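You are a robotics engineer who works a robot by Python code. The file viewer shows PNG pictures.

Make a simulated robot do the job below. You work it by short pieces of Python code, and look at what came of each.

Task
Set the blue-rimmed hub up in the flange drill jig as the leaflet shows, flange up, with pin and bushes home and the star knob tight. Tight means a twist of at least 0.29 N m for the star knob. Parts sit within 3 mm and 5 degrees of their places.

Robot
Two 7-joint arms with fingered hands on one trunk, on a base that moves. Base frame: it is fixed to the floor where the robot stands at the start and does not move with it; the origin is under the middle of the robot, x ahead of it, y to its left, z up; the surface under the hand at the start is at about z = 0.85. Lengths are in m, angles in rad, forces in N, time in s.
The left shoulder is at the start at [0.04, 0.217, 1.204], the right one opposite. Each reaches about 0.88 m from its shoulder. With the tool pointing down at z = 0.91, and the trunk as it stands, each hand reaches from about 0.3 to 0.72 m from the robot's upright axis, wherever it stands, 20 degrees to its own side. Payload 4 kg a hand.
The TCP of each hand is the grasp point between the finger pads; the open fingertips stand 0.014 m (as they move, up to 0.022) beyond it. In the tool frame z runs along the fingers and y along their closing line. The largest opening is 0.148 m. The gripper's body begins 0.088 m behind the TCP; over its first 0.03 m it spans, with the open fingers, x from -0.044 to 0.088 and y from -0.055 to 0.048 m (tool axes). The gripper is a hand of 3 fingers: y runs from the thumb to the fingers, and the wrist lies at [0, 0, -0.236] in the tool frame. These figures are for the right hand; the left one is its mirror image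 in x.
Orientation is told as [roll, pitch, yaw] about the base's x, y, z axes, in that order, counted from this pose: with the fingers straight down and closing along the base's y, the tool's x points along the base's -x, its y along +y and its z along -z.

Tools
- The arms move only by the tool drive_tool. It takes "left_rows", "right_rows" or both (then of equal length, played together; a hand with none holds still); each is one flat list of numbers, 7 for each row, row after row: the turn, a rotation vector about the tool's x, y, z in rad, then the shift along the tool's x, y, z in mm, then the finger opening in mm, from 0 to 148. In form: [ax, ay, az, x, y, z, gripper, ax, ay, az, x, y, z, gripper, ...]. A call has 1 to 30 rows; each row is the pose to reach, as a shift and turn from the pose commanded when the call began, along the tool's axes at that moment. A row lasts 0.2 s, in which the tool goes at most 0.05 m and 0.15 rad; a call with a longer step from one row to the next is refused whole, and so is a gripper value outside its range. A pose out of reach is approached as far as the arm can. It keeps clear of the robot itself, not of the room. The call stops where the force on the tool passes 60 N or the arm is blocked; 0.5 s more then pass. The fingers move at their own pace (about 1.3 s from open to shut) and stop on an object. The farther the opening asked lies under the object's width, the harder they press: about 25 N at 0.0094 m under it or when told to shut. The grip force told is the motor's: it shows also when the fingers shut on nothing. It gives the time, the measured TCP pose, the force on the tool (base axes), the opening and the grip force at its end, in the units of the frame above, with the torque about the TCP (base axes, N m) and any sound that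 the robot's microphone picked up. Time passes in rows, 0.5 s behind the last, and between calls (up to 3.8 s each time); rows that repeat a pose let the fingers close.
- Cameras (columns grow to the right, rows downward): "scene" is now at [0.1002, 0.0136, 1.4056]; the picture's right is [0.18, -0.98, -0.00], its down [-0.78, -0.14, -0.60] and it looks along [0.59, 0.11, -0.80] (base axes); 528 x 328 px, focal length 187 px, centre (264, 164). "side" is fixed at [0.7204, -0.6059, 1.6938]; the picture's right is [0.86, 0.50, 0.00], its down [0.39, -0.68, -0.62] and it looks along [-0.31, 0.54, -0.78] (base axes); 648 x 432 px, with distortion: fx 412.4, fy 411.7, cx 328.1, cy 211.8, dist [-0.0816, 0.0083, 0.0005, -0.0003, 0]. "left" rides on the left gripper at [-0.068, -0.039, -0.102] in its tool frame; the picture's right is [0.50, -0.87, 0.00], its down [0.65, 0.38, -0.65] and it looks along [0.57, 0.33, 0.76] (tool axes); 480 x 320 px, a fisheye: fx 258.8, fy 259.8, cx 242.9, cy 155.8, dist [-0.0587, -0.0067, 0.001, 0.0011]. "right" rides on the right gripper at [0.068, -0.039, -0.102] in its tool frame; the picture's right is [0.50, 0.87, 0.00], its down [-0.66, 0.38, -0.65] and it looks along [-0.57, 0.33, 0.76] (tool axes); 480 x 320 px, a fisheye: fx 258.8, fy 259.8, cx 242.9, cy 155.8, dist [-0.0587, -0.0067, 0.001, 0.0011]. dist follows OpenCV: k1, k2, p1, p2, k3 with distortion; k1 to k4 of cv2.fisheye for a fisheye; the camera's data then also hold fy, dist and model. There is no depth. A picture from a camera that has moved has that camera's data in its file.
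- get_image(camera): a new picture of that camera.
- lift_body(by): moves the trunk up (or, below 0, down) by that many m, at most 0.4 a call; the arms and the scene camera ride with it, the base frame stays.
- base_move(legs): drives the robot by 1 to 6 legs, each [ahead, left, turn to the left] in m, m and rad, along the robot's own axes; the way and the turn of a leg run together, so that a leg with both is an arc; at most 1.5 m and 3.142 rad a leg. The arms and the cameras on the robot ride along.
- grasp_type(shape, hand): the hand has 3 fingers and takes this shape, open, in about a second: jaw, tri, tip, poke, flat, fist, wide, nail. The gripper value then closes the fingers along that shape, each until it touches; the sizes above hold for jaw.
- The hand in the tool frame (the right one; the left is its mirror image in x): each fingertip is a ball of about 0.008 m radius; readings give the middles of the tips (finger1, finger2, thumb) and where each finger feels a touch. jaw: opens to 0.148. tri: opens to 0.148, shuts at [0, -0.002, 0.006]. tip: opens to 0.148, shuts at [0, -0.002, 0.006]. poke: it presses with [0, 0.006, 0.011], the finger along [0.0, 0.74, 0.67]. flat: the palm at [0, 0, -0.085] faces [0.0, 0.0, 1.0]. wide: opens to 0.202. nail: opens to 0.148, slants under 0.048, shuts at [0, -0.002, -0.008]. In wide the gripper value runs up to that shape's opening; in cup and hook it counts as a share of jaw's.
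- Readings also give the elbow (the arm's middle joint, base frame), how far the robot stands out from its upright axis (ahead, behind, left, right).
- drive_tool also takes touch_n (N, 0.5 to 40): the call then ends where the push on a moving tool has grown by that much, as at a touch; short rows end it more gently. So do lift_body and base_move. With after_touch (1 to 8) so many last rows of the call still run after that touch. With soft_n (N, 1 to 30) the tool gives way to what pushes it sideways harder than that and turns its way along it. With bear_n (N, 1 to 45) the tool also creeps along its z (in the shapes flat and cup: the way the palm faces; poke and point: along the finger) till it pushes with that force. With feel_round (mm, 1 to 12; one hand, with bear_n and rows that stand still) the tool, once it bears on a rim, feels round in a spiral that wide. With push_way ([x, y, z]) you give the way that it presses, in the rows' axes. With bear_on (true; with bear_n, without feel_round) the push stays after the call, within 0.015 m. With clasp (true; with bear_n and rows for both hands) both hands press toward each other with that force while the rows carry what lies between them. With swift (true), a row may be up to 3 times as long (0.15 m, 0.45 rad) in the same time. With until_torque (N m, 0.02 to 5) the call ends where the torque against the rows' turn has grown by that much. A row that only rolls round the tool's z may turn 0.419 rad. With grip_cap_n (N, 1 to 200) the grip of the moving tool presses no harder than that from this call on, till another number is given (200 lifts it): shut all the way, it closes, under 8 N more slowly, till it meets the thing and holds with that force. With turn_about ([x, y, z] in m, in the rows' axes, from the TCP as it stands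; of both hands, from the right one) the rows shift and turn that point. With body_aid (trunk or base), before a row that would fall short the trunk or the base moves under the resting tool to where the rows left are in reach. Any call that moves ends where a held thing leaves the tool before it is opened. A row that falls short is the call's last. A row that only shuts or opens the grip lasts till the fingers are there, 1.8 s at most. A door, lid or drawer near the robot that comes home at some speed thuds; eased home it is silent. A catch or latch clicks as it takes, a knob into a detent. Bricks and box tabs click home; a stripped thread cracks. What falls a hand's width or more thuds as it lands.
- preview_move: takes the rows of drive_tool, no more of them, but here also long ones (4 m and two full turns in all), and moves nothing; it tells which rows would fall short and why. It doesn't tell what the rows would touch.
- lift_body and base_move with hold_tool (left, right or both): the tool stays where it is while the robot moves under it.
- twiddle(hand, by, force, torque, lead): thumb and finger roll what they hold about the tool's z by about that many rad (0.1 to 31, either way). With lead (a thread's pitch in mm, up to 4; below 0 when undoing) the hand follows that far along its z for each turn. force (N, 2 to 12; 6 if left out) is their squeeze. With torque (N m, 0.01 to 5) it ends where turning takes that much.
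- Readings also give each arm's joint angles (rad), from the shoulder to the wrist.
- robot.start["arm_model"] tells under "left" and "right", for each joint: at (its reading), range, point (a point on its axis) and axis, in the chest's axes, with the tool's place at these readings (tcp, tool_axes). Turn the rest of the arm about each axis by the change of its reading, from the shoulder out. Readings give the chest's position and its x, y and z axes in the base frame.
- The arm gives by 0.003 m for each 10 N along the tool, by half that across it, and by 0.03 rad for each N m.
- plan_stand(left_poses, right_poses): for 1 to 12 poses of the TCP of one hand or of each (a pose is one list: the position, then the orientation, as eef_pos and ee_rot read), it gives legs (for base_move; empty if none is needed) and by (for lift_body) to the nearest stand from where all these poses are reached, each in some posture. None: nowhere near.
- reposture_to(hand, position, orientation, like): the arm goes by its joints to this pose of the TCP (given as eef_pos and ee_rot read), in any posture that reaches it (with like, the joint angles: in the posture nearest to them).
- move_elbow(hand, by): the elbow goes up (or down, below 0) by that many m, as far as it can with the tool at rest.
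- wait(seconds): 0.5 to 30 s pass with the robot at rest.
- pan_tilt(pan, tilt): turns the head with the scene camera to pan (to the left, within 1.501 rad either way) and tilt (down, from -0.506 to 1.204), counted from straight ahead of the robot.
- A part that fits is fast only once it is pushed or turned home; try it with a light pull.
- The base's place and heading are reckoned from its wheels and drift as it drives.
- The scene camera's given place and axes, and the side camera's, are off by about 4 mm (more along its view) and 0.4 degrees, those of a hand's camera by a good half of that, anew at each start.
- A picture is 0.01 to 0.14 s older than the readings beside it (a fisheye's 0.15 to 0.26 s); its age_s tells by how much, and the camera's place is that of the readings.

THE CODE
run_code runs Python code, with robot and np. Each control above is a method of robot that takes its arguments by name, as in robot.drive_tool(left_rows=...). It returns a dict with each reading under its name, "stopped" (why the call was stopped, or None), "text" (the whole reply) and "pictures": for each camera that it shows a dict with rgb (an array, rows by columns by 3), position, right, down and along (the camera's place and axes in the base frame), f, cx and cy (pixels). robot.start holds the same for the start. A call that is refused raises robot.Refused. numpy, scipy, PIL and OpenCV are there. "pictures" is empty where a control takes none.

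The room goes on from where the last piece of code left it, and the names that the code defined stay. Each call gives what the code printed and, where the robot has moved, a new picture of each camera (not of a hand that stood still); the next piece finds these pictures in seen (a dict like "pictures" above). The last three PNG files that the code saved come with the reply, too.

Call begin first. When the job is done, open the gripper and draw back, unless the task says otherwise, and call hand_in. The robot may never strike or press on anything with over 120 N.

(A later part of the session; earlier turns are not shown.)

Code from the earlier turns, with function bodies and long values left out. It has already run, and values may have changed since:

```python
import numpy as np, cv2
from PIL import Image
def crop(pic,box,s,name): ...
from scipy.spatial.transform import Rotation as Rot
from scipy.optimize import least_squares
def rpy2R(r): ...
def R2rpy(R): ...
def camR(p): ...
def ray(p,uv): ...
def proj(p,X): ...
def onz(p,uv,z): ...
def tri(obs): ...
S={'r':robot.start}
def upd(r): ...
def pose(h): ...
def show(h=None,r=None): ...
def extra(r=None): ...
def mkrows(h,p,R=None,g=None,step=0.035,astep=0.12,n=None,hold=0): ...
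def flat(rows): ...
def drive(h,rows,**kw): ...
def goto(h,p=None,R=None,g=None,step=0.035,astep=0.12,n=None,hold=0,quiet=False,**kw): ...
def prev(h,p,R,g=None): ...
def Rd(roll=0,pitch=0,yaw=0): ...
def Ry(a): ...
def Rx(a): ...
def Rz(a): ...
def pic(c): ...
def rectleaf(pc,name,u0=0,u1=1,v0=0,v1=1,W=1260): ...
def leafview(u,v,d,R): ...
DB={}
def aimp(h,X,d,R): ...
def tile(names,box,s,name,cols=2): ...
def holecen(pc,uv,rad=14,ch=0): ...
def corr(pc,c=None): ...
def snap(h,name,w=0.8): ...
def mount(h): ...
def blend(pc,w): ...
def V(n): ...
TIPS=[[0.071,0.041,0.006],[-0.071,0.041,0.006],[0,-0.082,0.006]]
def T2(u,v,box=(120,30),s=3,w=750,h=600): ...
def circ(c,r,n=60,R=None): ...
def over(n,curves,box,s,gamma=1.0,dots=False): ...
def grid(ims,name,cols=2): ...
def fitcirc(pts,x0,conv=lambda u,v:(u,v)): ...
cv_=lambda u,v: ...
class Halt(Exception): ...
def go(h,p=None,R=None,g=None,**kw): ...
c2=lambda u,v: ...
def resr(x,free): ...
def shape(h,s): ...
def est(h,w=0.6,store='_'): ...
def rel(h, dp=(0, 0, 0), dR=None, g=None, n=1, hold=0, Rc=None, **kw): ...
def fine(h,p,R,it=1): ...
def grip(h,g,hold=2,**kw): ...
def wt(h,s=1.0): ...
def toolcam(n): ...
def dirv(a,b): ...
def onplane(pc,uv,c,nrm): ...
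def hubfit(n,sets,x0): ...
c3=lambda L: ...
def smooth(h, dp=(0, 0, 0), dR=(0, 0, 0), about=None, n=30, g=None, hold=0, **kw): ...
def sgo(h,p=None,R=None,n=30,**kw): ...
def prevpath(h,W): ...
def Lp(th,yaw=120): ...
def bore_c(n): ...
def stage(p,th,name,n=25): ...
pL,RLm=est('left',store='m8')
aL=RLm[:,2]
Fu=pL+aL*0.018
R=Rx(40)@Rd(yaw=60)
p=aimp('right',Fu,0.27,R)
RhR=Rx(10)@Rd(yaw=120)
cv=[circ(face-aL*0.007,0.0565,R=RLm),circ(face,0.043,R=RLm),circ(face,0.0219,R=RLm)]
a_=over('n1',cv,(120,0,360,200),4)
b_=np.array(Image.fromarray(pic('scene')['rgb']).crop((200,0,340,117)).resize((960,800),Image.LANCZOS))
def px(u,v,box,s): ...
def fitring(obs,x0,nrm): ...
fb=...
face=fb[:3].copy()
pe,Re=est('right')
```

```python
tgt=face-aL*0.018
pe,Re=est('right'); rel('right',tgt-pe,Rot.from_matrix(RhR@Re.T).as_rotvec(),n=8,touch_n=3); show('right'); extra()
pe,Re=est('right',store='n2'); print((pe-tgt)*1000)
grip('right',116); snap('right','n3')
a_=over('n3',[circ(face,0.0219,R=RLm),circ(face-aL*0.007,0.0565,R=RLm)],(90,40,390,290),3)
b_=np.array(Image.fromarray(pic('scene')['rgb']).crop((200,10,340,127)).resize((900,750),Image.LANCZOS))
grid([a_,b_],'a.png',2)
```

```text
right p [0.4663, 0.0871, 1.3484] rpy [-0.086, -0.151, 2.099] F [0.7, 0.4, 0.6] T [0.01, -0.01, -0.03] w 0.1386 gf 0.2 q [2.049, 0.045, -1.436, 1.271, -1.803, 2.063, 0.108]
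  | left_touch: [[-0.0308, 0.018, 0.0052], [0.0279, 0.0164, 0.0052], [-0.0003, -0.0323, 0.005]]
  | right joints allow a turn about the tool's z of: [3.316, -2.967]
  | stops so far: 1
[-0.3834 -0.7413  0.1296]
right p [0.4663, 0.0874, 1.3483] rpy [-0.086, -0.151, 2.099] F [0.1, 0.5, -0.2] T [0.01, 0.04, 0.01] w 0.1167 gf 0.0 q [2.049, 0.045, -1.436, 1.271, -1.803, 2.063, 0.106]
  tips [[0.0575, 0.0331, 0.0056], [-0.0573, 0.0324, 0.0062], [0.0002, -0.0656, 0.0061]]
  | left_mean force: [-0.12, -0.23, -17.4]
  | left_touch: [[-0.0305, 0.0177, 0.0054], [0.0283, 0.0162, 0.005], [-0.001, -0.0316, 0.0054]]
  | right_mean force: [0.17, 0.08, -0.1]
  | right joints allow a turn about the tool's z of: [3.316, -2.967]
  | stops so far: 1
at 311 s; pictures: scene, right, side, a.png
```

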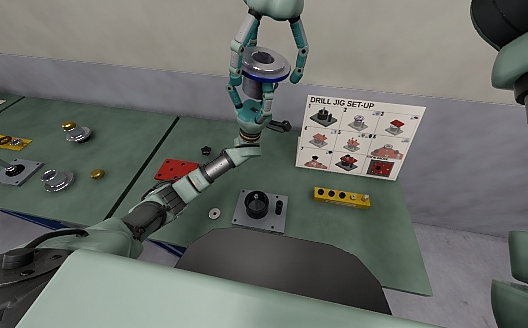

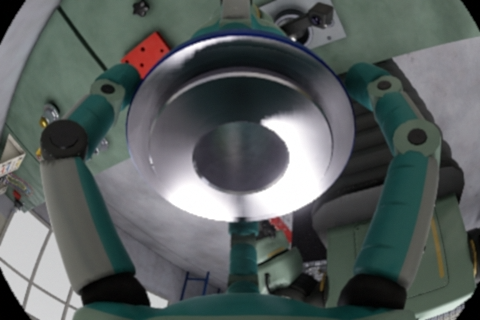

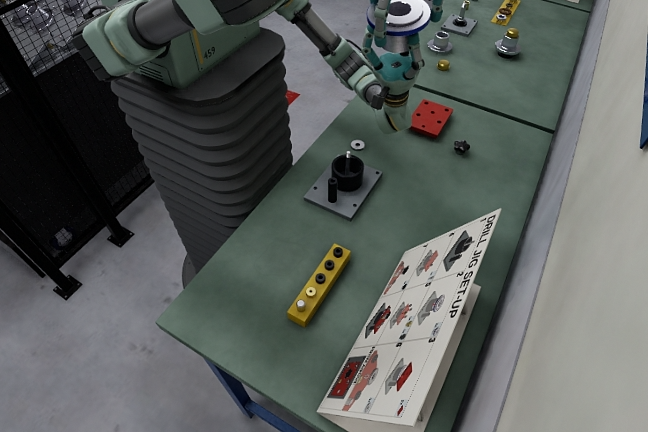

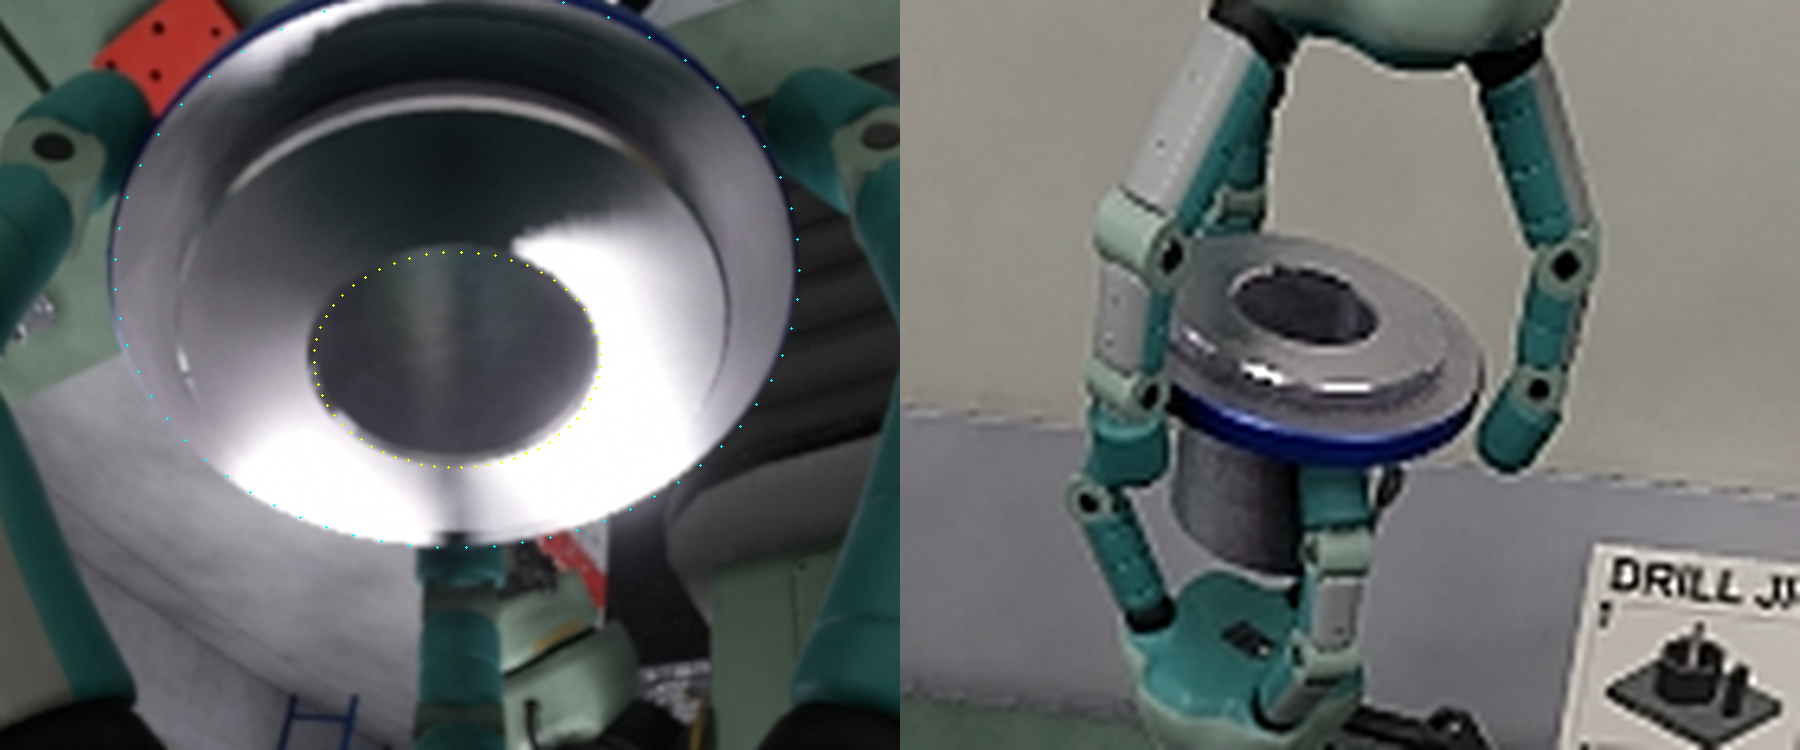

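```python
grip('right',104); grip('right',88); snap('right','n4')
for i in range(6):
    r=rel('right',aL*0.003,n=3,hold=2); print(r['right_eef_pos'],'R',r['right_mean force'],'L',r['left_mean force'],r['right_width'],r['right_gripper_force'],r.get('right_touch'))
    if r['right_mean force'][2]<-23: break
snap('right','n5'); tile(['n3','n4','n5'],(100,10,380,260),2,'a.png',3)
```

```text
right p [0.4666, 0.0874, 1.348] rpy [-0.088, -0.151, 2.099] F [1.1, 0.2, -0.1] T [0.05, -0.01, -0.02] w 0.1053 gf 2.3 q [2.047, 0.045, -1.435, 1.271, -1.803, 2.059, 0.11]
  tips [[0.0535, 0.0308, 0.0055], [-0.0507, 0.0293, 0.0059], [-0.0003, -0.0645, 0.0062]]
  | left_mean force: [-0.52, -0.59, -16.92]
  | left_touch: [[-0.0302, 0.0177, 0.005], [0.0281, 0.0167, 0.0053], [-0.0003, -0.0311, 0.0048]]
  | right_mean force: [0.78, 0.6, -0.25]
  | right_touch: [[0.0486, 0.0279, -0.0005], [-0.0471, 0.0272, -0.0021], [0.0001, -0.0572, -0.0031]]
  | right joints allow a turn about the tool's z of: [3.316, -2.967]
  | stops so far: 1
right p [0.465, 0.0874, 1.3481] rpy [-0.089, -0.147, 2.097] F [1.4, 1.8, 0.6] T [0.05, -0.2, -0.07] w 0.0992 gf 24.8 q [2.047, 0.045, -1.435, 1.276, -1.806, 2.056, 0.113]
  tips [[0.0494, 0.0285, 0.0057], [-0.0471, 0.0274, 0.0058], [-0.0007, -0.0615, 0.0055]]
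  | left_mean force: [-1.13, -1.11, -15.75]
  | left_touch: [[-0.0309, 0.0179, 0.0055], [0.0269, 0.0167, 0.0046], [-0.0003, -0.0325, 0.0048]]
  | right_mean force: [1.21, 0.75, 0.22]
  | right_touch: [[0.0484, 0.028, -0.0009], [-0.0483, 0.0258, -0.004], [0.0, -0.0565, -0.0048]]
  | right joints allow a turn about the tool's z of: [3.316, -2.967]
  | stops so far: 1
[0.4662, 0.0877, 1.3495] R [1.71, 2.18, -1.74] L [-2.14, -2.03, -11.96] 0.0992 24.9 [[0.0493, 0.0277, -0.0023], [-0.0477, 0.0276, -0.0042], [-0.0007, -0.0576, -0.0038]]
[0.4665, 0.0881, 1.3517] R [1.61, 2.09, -7.74] L [-1.57, -1.77, -8.52] 0.0989 24.9 [[0.0488, 0.0267, -0.0022], [-0.0482, 0.0259, -0.004], [-0.0001, -0.0585, -0.0043]]
[0.465, 0.0871, 1.3519] R [1.64, 3.09, -12.58] L [-1.74, -2.52, -5.27] 0.0989 25.7 [[0.0488, 0.0276, -0.0017], [-0.0479, 0.0263, -0.0039], [-0.0001, -0.0581, -0.004]]
[0.4643, 0.0867, 1.3541] R [1.89, 3.65, -14.91] L [-1.96, -3.59, -2.63] 0.0989 24.5 [[0.0492, 0.0269, -0.0027], [-0.0479, 0.0251, -0.0045], [-0.0002, -0.0579, -0.0044]]
[0.4651, 0.0868, 1.3549] R [1.53, 4.44, -18.4] L [-1.09, -4.41, 0.75] 0.0989 25.3 [[0.048, 0.0282, -0.0019], [-0.0477, 0.027, -0.0039], [-0.0002, -0.0586, -0.0044]]
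[0.466, 0.0876, 1.3571] R [1.29, 5.18, -21.43] L [-1.16, -5.69, 4.2] 0.099 25.0 [[0.0476, 0.0282, -0.0012], [-0.0486, 0.0268, -0.0031], [0.0003, -0.0578, -0.0032]]
at 322 s; pictures: scene, right, left, side, a.png
```

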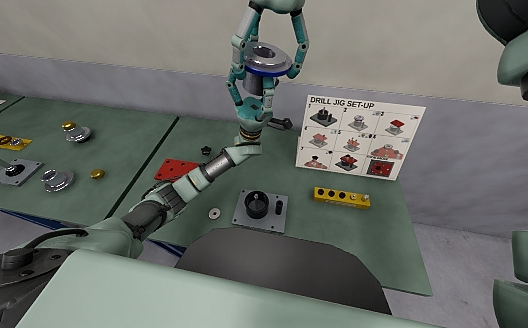

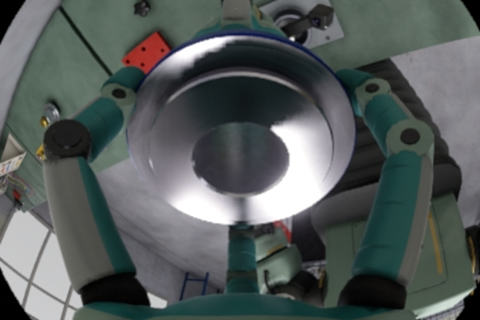

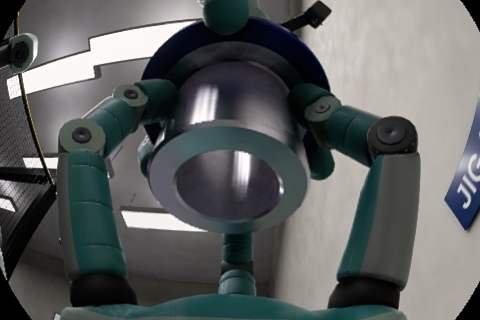

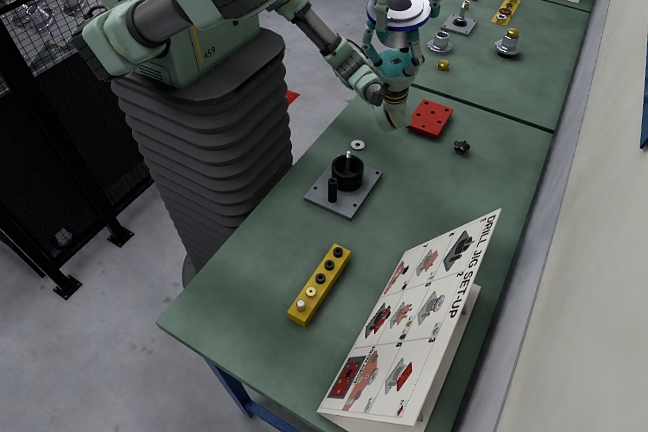

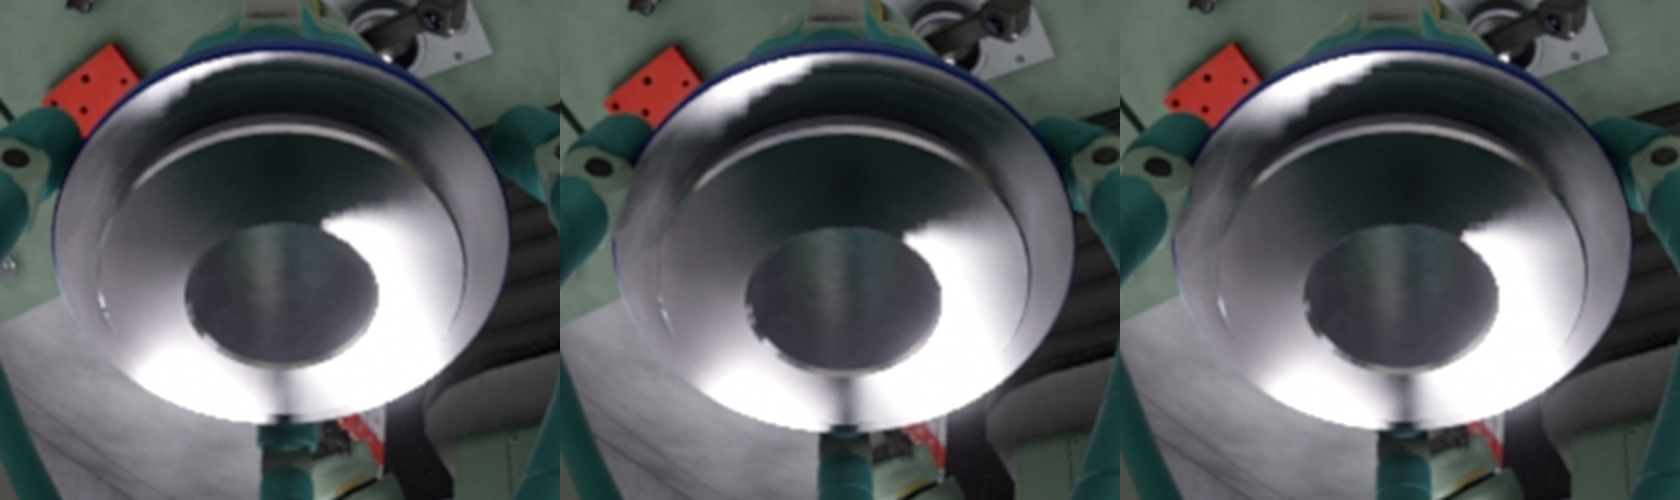

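```python
k=0
for i in range(3):
    r=rel('right',aL*0.003,n=3,hold=2); k+=1; print(r['right_eef_pos'],'R',r['right_mean force'],'L',r['left_mean force'],r['right_width'],r['right_gripper_force'],r.get('right_touch'))
    if r['right_mean force'][2]<-27 or r['right_width']>0.101: break
assert r['right_width']<0.101
for i in range(8):
    r=rel('right',-aL*0.003,n=3,hold=2); print(r['right_eef_pos'],'R',r['right_mean force'],'L',r['left_mean force'],r['right_width'])
    if r['left_mean force'][2]<2: break
grip('left',60); grip('left',68); grip('left',84); wt('right'); print(S['r'].get('right_touch')); snap('right','n6')
```

```text
[0.4644, 0.0862, 1.3588] R [1.83, 5.83, -25.02] L [-1.77, -6.5, 7.06] 0.0994 24.6 [[0.0486, 0.0279, -0.0012], [-0.0478, 0.0271, -0.0022], [0.0002, -0.0586, -0.0031]]
[0.4646, 0.0849, 1.3602] R [1.67, 7.07, -27.1] L [-1.44, -7.02, 9.82] 0.0993 24.5 [[0.048, 0.0275, -0.0011], [-0.0483, 0.0262, -0.0032], [0.0004, -0.0579, -0.0035]]
[0.4654, 0.0862, 1.3593] R [2.73, 5.99, -24.57] L [-1.97, -5.41, 6.71] 0.0993
[0.4647, 0.0867, 1.3581] R [2.14, 4.62, -21.43] L [-1.99, -4.39, 4.07] 0.0991
[0.4655, 0.0862, 1.3563] R [1.9, 4.64, -19.45] L [-1.28, -4.78, 1.84] 0.0991
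left p [0.4673, 0.0893, 1.3485] rpy [3.046, 0.143, -2.098] F [-2.9, -1.0, -7.9] T [-0.01, 0.07, 0.0] w 0.0636 gf 9.1 q [0.632, 0.347, -0.803, 1.7, 0.211, 1.326, -0.66]
  tips [[-0.0351, 0.021, 0.0051], [0.0323, 0.0177, 0.005], [-0.0002, -0.0378, 0.0047]]
  | left_mean force: [-1.86, -1.32, -10.34]
  | left_touch: [[-0.0316, 0.0183, 0.0046], [0.0263, 0.0163, 0.0051], [0.0006, -0.0321, 0.0061]]
  | right_mean force: [1.8, 1.46, -6.84]
  | right_touch: [[0.048, 0.0285, -0.0031], [-0.0485, 0.0267, -0.0122], [0.0, -0.0572, -0.006]]
  | left joints allow a turn about the tool's z of: [2.793, -5.061]
  | stops so far: 1
left p [0.4669, 0.0897, 1.349] rpy [3.037, 0.143, -2.098] F [-0.6, 0.5, -4.6] T [0.11, 0.2, 0.03] w 0.067 gf 0.0 q [0.628, 0.353, -0.801, 1.712, 0.222, 1.309, -0.658]
  tips [[-0.0398, 0.0209, 0.0052], [0.0336, 0.0188, 0.0052], [0.0007, -0.0402, 0.0048]]
  | left_mean force: [-0.41, -0.03, -7.24]
  | left_touch: [-, -, [0.0005, -0.0403, 0.0116]]
  | right_mean force: [0.35, -0.19, -9.96]
  | right_touch: [[0.0494, 0.0279, -0.0032], [-0.0467, 0.0263, -0.0114], [0.0003, -0.0572, -0.0058]]
  | left joints allow a turn about the tool's z of: [2.793, -5.061]
  | stops so far: 1
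left p [0.4668, 0.0895, 1.3483] rpy [3.03, 0.14, -2.098] F [0.9, -0.3, -3.0] T [0.08, 0.09, -0.03] w 0.0851 gf 0.0 q [0.625, 0.354, -0.801, 1.716, 0.227, 1.304, -0.658]
  tips [[-0.0437, 0.0235, 0.0048], [0.0426, 0.0249, 0.0058], [-0.0004, -0.0514, 0.0058]]
  | left_mean force: [-0.35, 0.61, -2.75]
  | left_touch: [-, -, [0.0001, -0.0523, 0.0126]]
  | right_mean force: [0.43, -0.48, -15.0]
  | right_touch: [[0.0484, 0.0273, -0.002], [-0.0481, 0.0278, -0.0107], [0.0006, -0.0575, -0.0055]]
  | left joints allow a turn about the tool's z of: [2.793, -5.061]
  | stops so far: 1
right p [0.4647, 0.0863, 1.3597] meanF [-1.98, 0.66, -15.04] T [-0.1, -0.11, 0.0] w 0.095 gf 19.6
[[0.0488, 0.0272, -0.0027], [-0.0488, 0.0266, -0.0116], [-0.0005, -0.0572, -0.0056]]
at 337 s; pictures: scene, right, left, side
```

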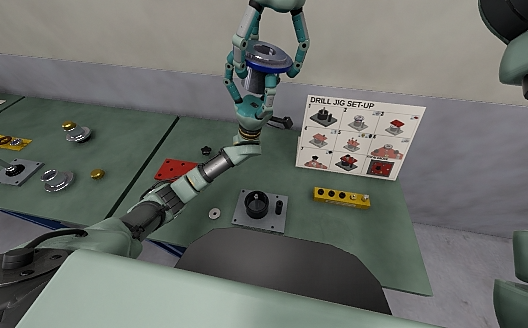

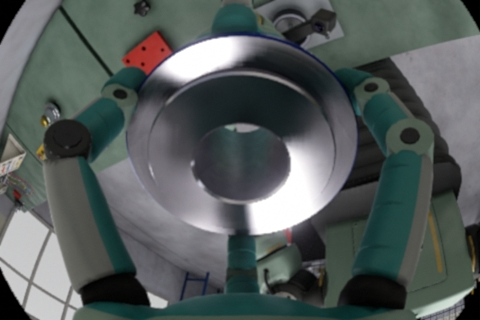

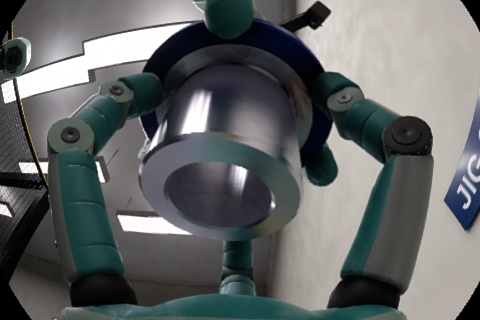

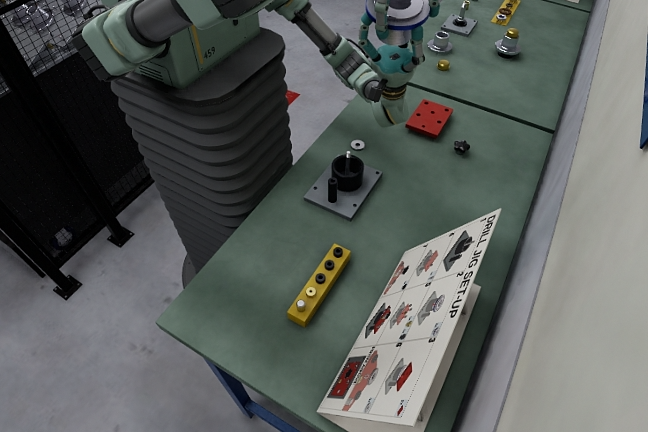

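```python
for i in range(3):
    r=rel('left',-aL*0.005,n=5,hold=2); print(r['left_eef_pos'],r['right_eef_pos'],'R',r['right_mean force'],'L',r['left_mean force'],r['right_width'],r['right_gripper_force'],r.get('right_touch'),r.get('left_touch'))
snap('right','n7'); snap('left','n8',0)
tile(['n5','n6','n7'],(100,10,380,260),2,'a.png',3)
```

```text
[0.4697, 0.09, 1.3237] [0.4645, 0.0854, 1.3588] R [0.02, -0.16, -17.5] L [-0.02, 0.24, 0.08] 0.0953 19.9 [[0.049, 0.0273, -0.0023], [-0.0478, 0.0276, -0.0114], [0.0008, -0.0577, -0.0066]] None
[0.4704, 0.0912, 1.3193] [0.4645, 0.0855, 1.3588] R [-0.2, -0.1, -17.56] L [0.35, 0.28, -0.07] 0.0953 20.1 [[0.0488, 0.0262, -0.0031], [-0.048, 0.0272, -0.0113], [-0.0002, -0.0571, -0.0064]] None
[0.4707, 0.0923, 1.3145] [0.4645, 0.0855, 1.3588] R [0.16, 0.0, -17.51] L [-0.28, -0.06, 0.32] 0.0953 19.7 [[0.0494, 0.0268, -0.0029], [-0.0478, 0.0267, -0.0114], [0.0, -0.0579, -0.0056]] None
at 345 s; pictures: scene, left, side, a.png
```

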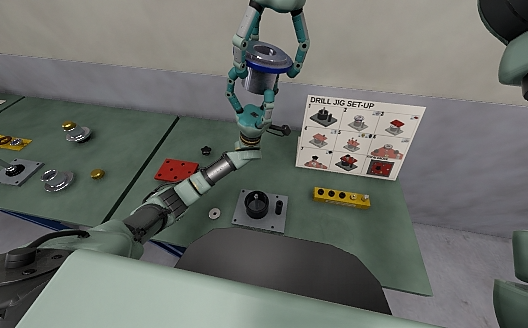

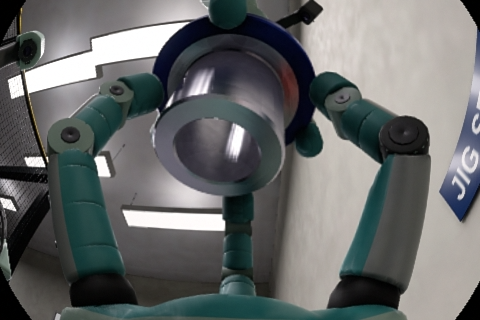

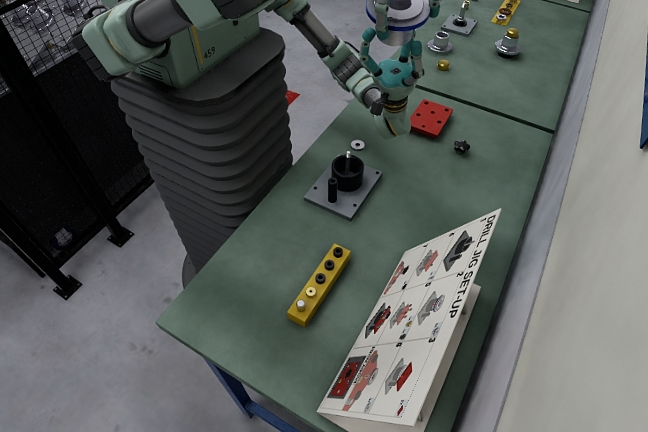

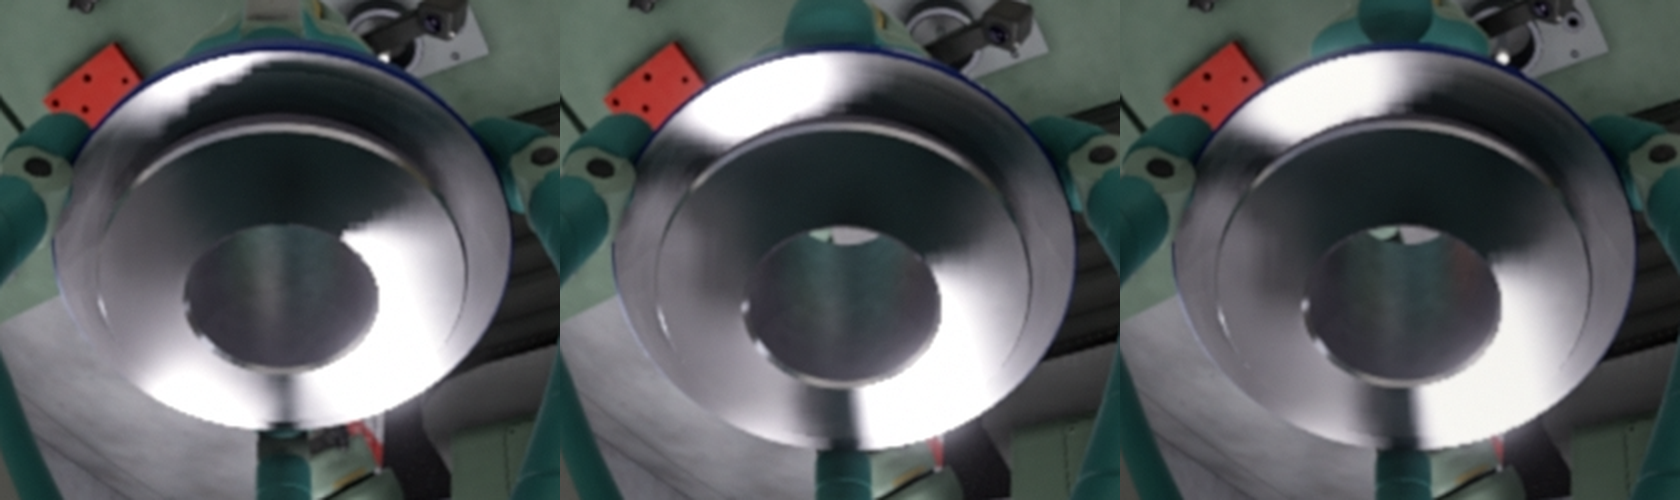

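```python
smooth('right',aL*0.04,n=20); wt('right'); print(S['r'].get('right_touch'))
rel('left',-aL*0.012,n=4); print(S['r']['left_elbow']); snap('left','n9')
pl,Rl_=pose('left'); pr,Rr_=pose('right'); print('gap along axis (barrel end to left tips)',(pr-pl)@aL-(0.055-0.007)-0.014)
```

```text
right p [0.4648, 0.0766, 1.4011] meanF [-0.12, 0.07, -17.25] T [-0.02, -0.04, -0.03] w 0.0947 gf 18.3
[[0.0482, 0.0286, -0.0024], [-0.0471, 0.0271, -0.0108], [-0.0008, -0.0568, -0.0064]]
[0.2528, 0.3144, 1.0455]
gap along axis (barrel end to left tips) 0.03776470699343276
at 353 s; pictures: scene, right, left, side
```

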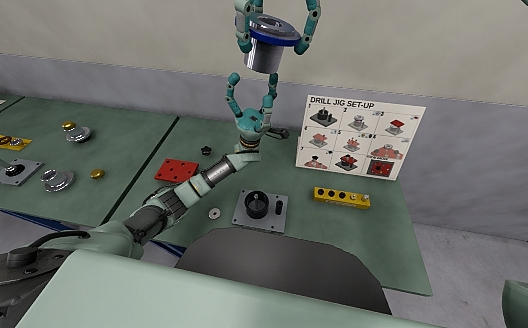

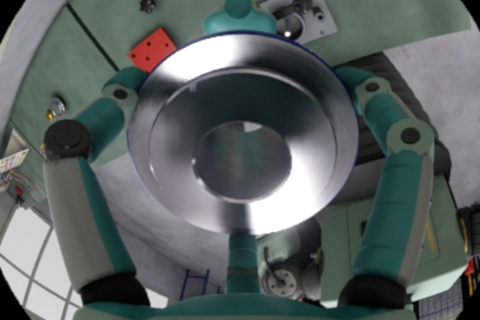

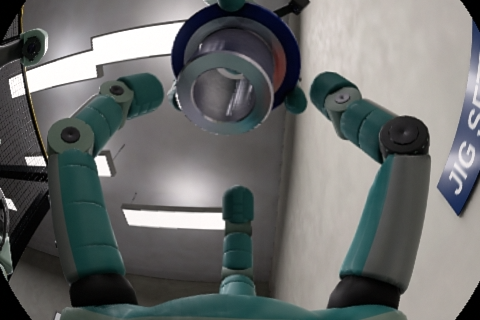

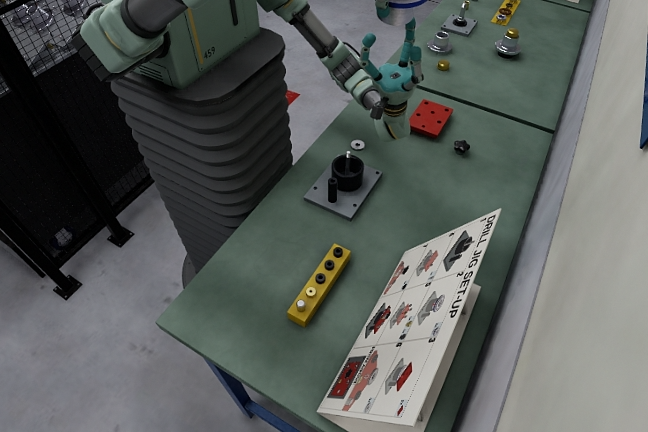

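```python
for p,R in [([0.48,0.22,1.27],Lp(155)),([0.50,0.29,1.17],Lp(95)),([0.50,0.32,1.10],Lp(45))]:
    go('left',p,R); r=S['r']; print(r['left_eef_pos'],r['left_joint angles'],r['left_elbow'])
snap('right','n10')
crop(DB['n10'],(110,20,380,250),4,'a.png')
```

```text
[0.4804, 0.2228, 1.2705] [0.586, 0.695, -0.791, 1.484, -0.021, 1.688, -0.48] [0.2212, 0.4339, 1.0911]
[0.4997, 0.2887, 1.1705] [0.911, 1.018, -1.023, 1.171, -0.768, 1.815, -0.211] [0.219, 0.5122, 1.2059]
[0.5002, 0.319, 1.0983] [1.236, 1.117, -1.246, 1.424, -1.442, 1.639, 0.227] [0.2202, 0.5329, 1.2733]
at 359 s; pictures: scene, left, side, a.png
```

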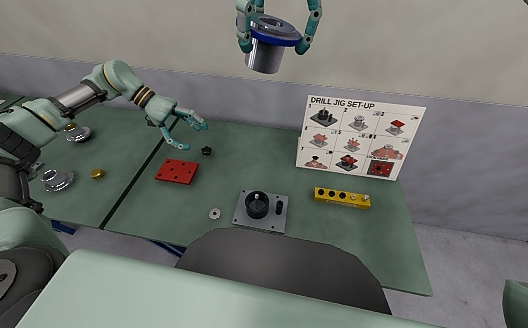

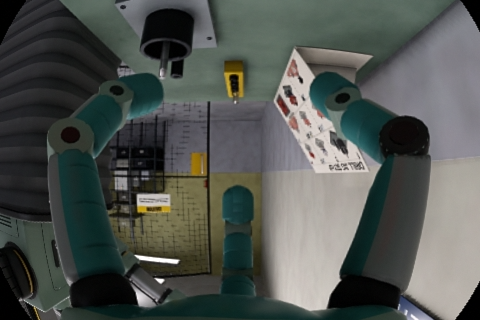

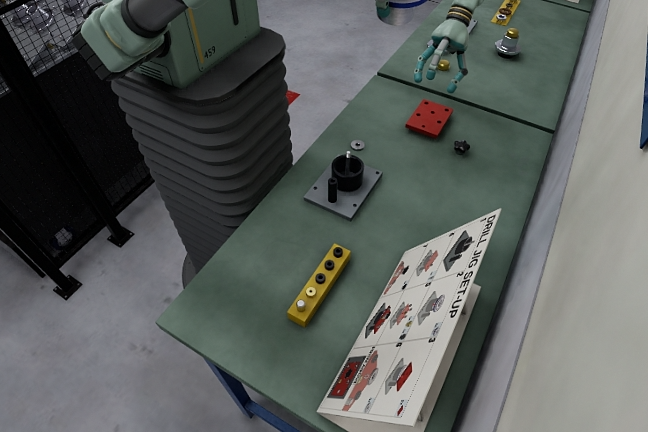

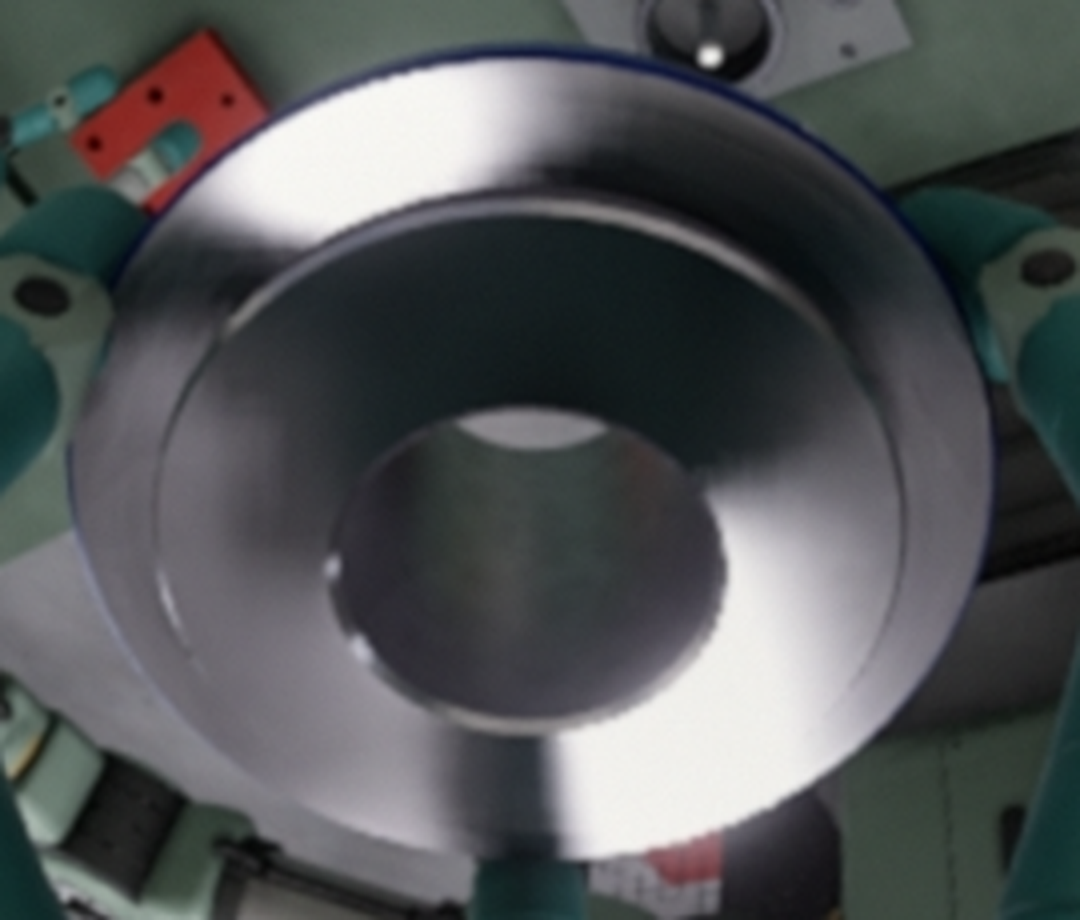

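```python
c4=lambda L:[px(u,v,(110,20),4) for u,v in L]
rimtop=c4([(74,470),(992,470),(530,57),(300,118),(780,122),(150,690),(300,808),(800,785),(920,680)])
bore_=c4([(328,570),(728,570),(530,402),(530,735)])
rf=c4([(156,520),(902,520),(530,205),(230,325),(830,330)])
far=c4([(530,449),(470,430),(595,433)])
xh,e=hubfit('n10',[(0,0.0225,bore_),(0,0.043,rf),(0.007,0.0565,rimtop),(0.070,0.021,far)],[0,0,-0.02,0,0]); print(xh,e)
xh2,e=hubfit('n10',[(0,0.0225,bore_),(0,0.043,rf),(0.007,0.0565,rimtop)],[0,0,-0.02,0,0]); print(xh2,e)
go('left',[0.50,0.34,1.16],Lp(20))
sgo('right',[0.47,0.06,1.25],Rd(yaw=90),n=30); wt('right'); print(S['r'].get('right_touch'))
sgo('right',[0.48,0.06,1.16],Rd(yaw=60),n=25); wt('right'); print(S['r'].get('right_touch')); show('right'); print(S['r']['right_elbow'])
```

```text
[ 0.0006 -0.0013 -0.021  -0.0942  0.0644] 0.7677157580431304
[ 0.0005 -0.0012 -0.0206 -0.1108  0.0719] 0.6314813983879577
right p [0.4705, 0.0611, 1.2508] meanF [0.0, 0.12, -17.42] T [-0.03, -0.05, 0.01] w 0.0948 gf 17.6
[[0.0479, 0.029, -0.0021], [-0.0476, 0.0275, -0.012], [0.0006, -0.0558, -0.0046]]
right p [0.4781, 0.0598, 1.1616] meanF [-0.1, 0.14, -17.49] T [-0.02, 0.0, 0.0] w 0.0948 gf 17.5
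[[0.048, 0.0286, -0.0016], [-0.0479, 0.0278, -0.0121], [0.0009, -0.0562, -0.0042]]
right p [0.4781, 0.0598, 1.1616] rpy [0.007, 0.002, 1.052] F [-0.6, -0.1, -17.3] T [-0.02, 0.0, 0.0] w 0.0948 gf 17.5 q [1.707, 0.072, -1.522, 1.492, -2.105, 2.007, 1.281]
[0.4065, -0.2122, 1.3755]
at 375 s; pictures: scene, right, left, side
```

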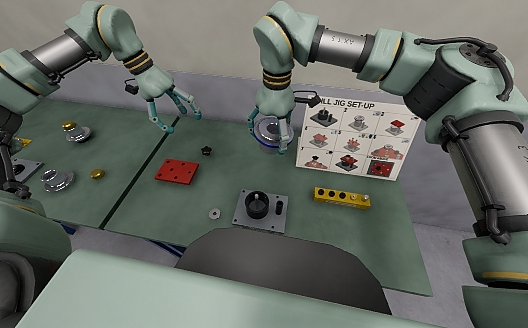

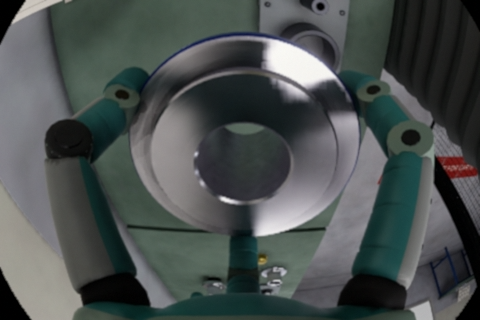

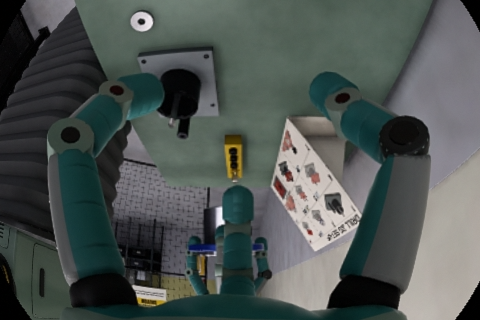

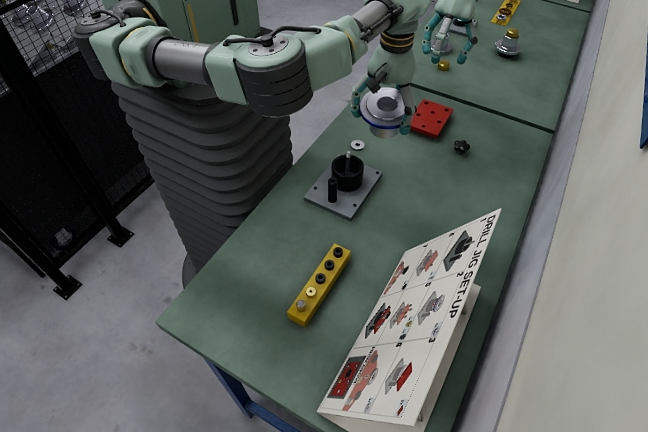

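```python
ah=dirv(xh[3],xh[4]); fc=xh[:3].copy()
def align(a,b):
    v=np.cross(a,b); s=np.linalg.norm(v); return Rot.from_rotvec(v/max(s,1e-12)*np.arctan2(s,a@b)).as_matrix()
def hubpose(facept,yaw):
    R=Rd(yaw=yaw)@align(ah,np.array([0,0,1.])); return np.array(facept)-R@fc,R
p,R=hubpose([0.42,0.08,1.08],60); sgo('right',p,R,n=25); show('right')
go('left',None,None,g=148)
pl=aimp('left',[0.42,0.08,1.04],0.30,Lp(45)); print(pl); go('left',pl,Lp(45)); print(S['r']['left_elbow'])
def hubcurves():
    p_,R_=est('right',w=0.5,store='_r'); c=p_+R_@fc; Rh=R_@align(np.array([0,0,1.]),ah); a=Rh[:,2]
    return [circ(c+a*0.070,0.0325,R=Rh),circ(c+a*0.015,0.0565,R=Rh),circ(c+a*0.007,0.0565,R=Rh),circ(c,0.043,R=Rh),circ(c+a*0.04,0.0325,R=Rh)]
snap('left','u0'); cv0=hubcurves()
p,R=hubpose([0.42,0.08,1.08],150); sgo('right',p,R,n=25); snap('left','u1'); cv1=hubcurves()
grid([over('u0',cv0,(170,105,310,215),6),over('u1',cv1,(170,105,310,215),6)],'a.png',2)
```

```text
right p [0.4209, 0.0784, 1.057] rpy [-0.067, 0.095, 1.036] F [1.2, 1.0, -17.5] T [0.02, -0.01, 0.02] w 0.0949 gf 18.5 q [1.552, -0.028, -1.648, 1.625, -2.243, 1.963, 1.545]
[0.4205 0.2534 1.0448]
[0.1716, 0.5537, 1.2597]
at 392 s; pictures: scene, right, left, side, a.png
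```

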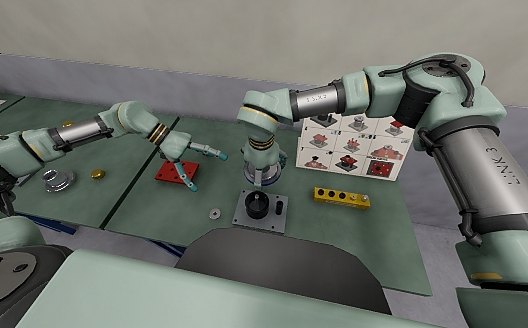

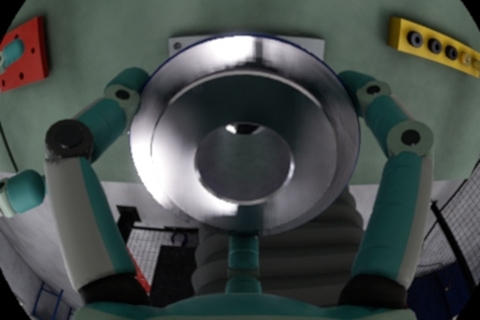

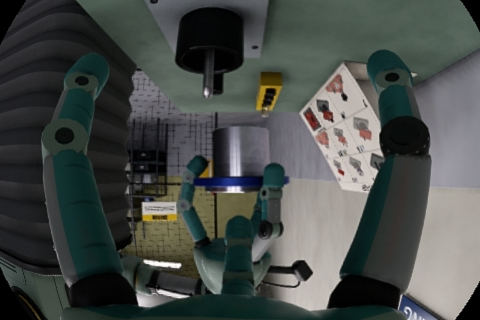

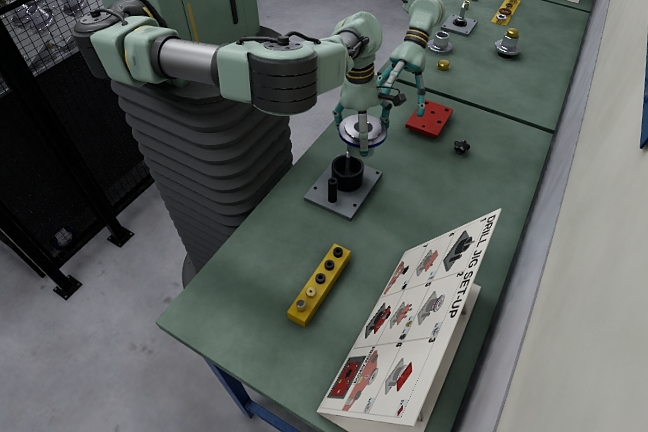

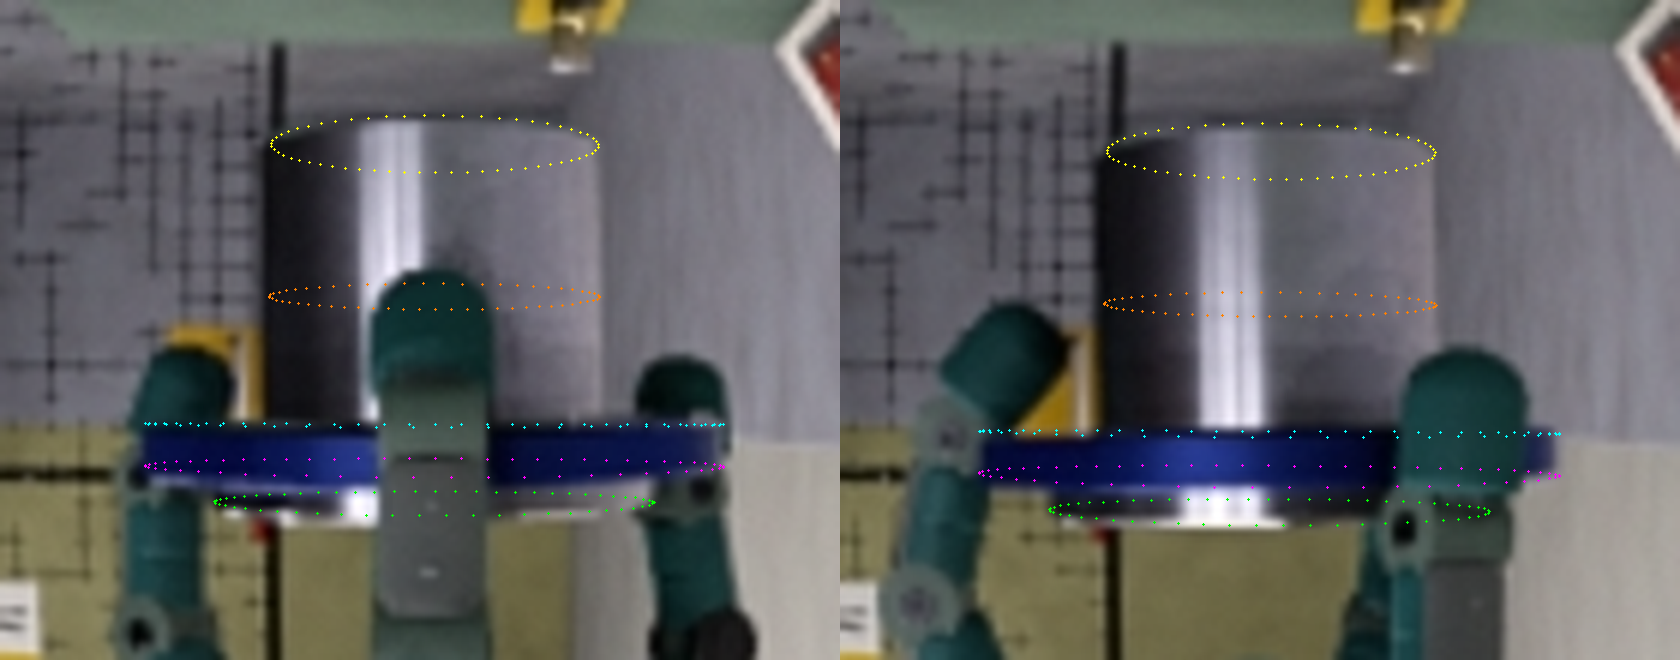

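```python
NX=np.array([0.3805,0.0924])
p,R=hubpose([*NX,1.075],60); sgo('right',p,R,n=25); fine('right',p,R)
p,R=hubpose([*NX,1.003],60); sgo('right',p,R,n=20,touch_n=4); show('right'); pe,Re=est('right'); print((pe-p)*1000,np.degrees(Rot.from_matrix(Re@R.T).as_rotvec()))
pl=aimp('left',[0.38,0.092,0.945],0.30,Lp(40)); print(pl); go('left',pl,Lp(40)); print(S['r']['left_elbow'])
snap('left','u2'); cv0=hubcurves()+[circ([0.380,0.0918,0.925],0.0424)]
grid([over('u2',cv0,(170,115,310,225),7,0.7)],'a.png',1); print(S['r']['right_fingertips'])
```

```text
right fine err mm [ 0.6245 -0.6905  1.5448] deg [-0.2338  0.1414 -0.1938]
right p [0.3805, 0.092, 0.9813] rpy [-0.062, 0.088, 1.048] F [0.4, 0.5, -17.2] T [0.01, 0.0, -0.03] w 0.0949 gf 17.8 q [1.403, -0.072, -1.737, 1.672, -2.346, 1.874, 1.691]
[ 0.3604  0.8127 -0.2893] [ 0.3548 -0.0815  0.2579]
[0.3805 0.2643 0.9649]
[0.1545, 0.5564, 1.2421]
[[0.0488, 0.0299, 0.0072], [-0.0423, 0.0254, 0.0067], [0.0006, -0.0594, 0.0053]]
at 407 s; pictures: scene, right, left, side, a.png
```

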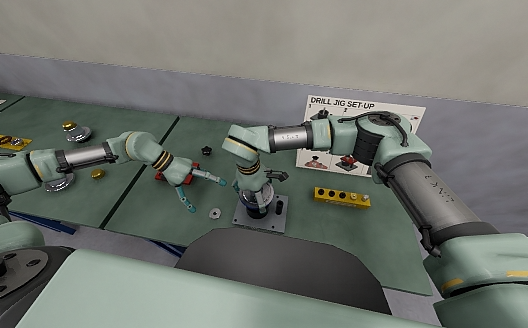

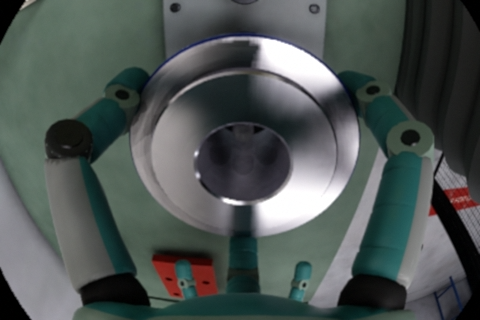

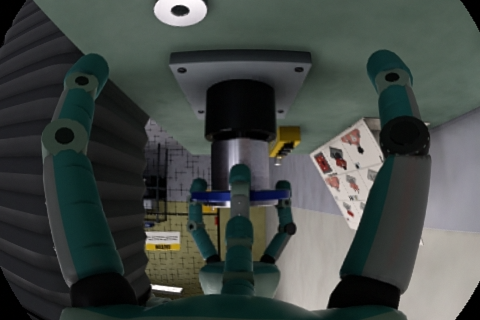

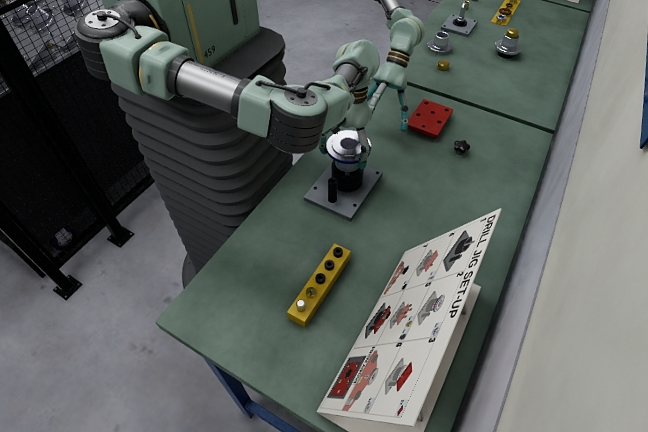

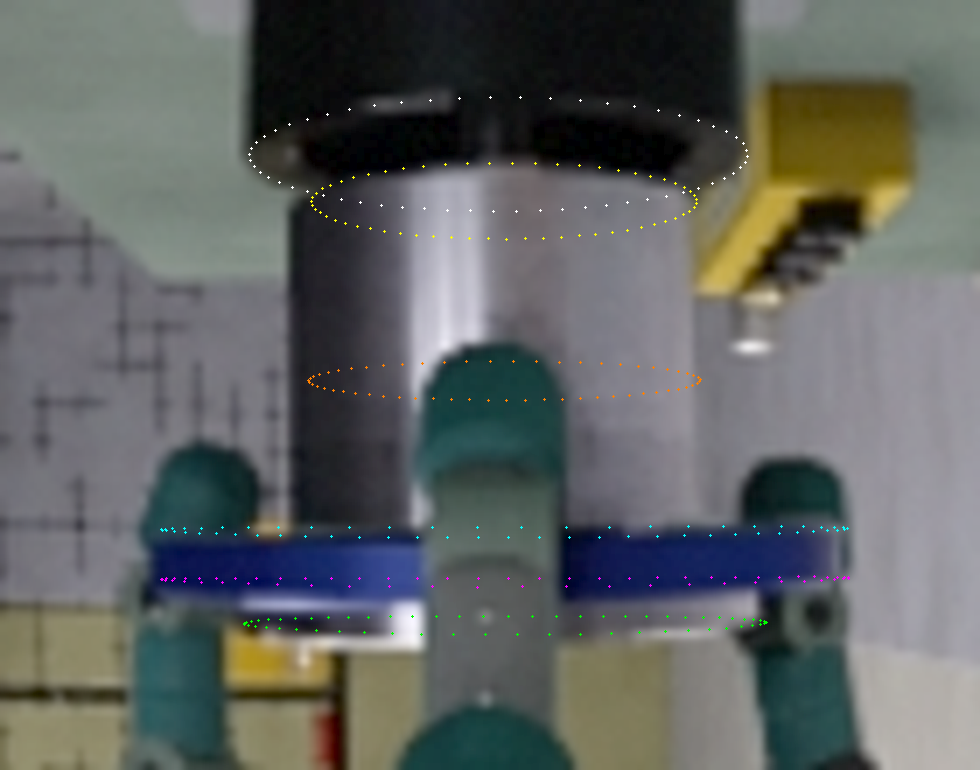

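```python
def line(h,r): print(r[h+'_eef_pos'],'F',r.get(h+'_mean force',r[h+'_ft_force']),'T',r[h+'_torque'],'w',r[h+'_width'],'gf',r[h+'_gripper_force'],r.get(h+'_touch'),(r['stopped'] or '')[:40])
r=rel('right',[0,0,-0.022],n=15,hold=2,touch_n=4); line('right',r); extra(); wt('right',0.5)
snap('left','u3'); cv0=hubcurves()+[circ([0.380,0.0918,0.925],0.0424)]
grid([over('u3',cv0,(170,115,310,225),7,0.7)],'a.png',1)
```

```text
[0.3803, 0.0907, 0.9729] F [0.7, -2.1, -16.7] T [-0.06, -0.06, 0.0] w 0.0949 gf 18.1 [[0.0477, 0.0297, -0.0028], [-0.0472, 0.0279, -0.0129], [0.0, -0.0558, -0.0058]] stopped in row 9 (right hand): the force
  | right_touch: [[0.0477, 0.0297, -0.0028], [-0.0472, 0.0279, -0.0129], [0.0, -0.0558, -0.0058]]
  | right joints allow a turn about the tool's z of: [1.571, -4.887]
  | stops so far: 1
  | stopped in row 9 (right hand): the force on the tool changed by as much as was asked; the commanded pose now lies on the row's line, as far along as the tool got
right p [0.3801, 0.0908, 0.9732] meanF [1.19, -1.52, -16.39] T [-0.08, -0.04, 0.01] w 0.0949 gf 17.3
at 411 s; pictures: scene, right, side, a.png
```

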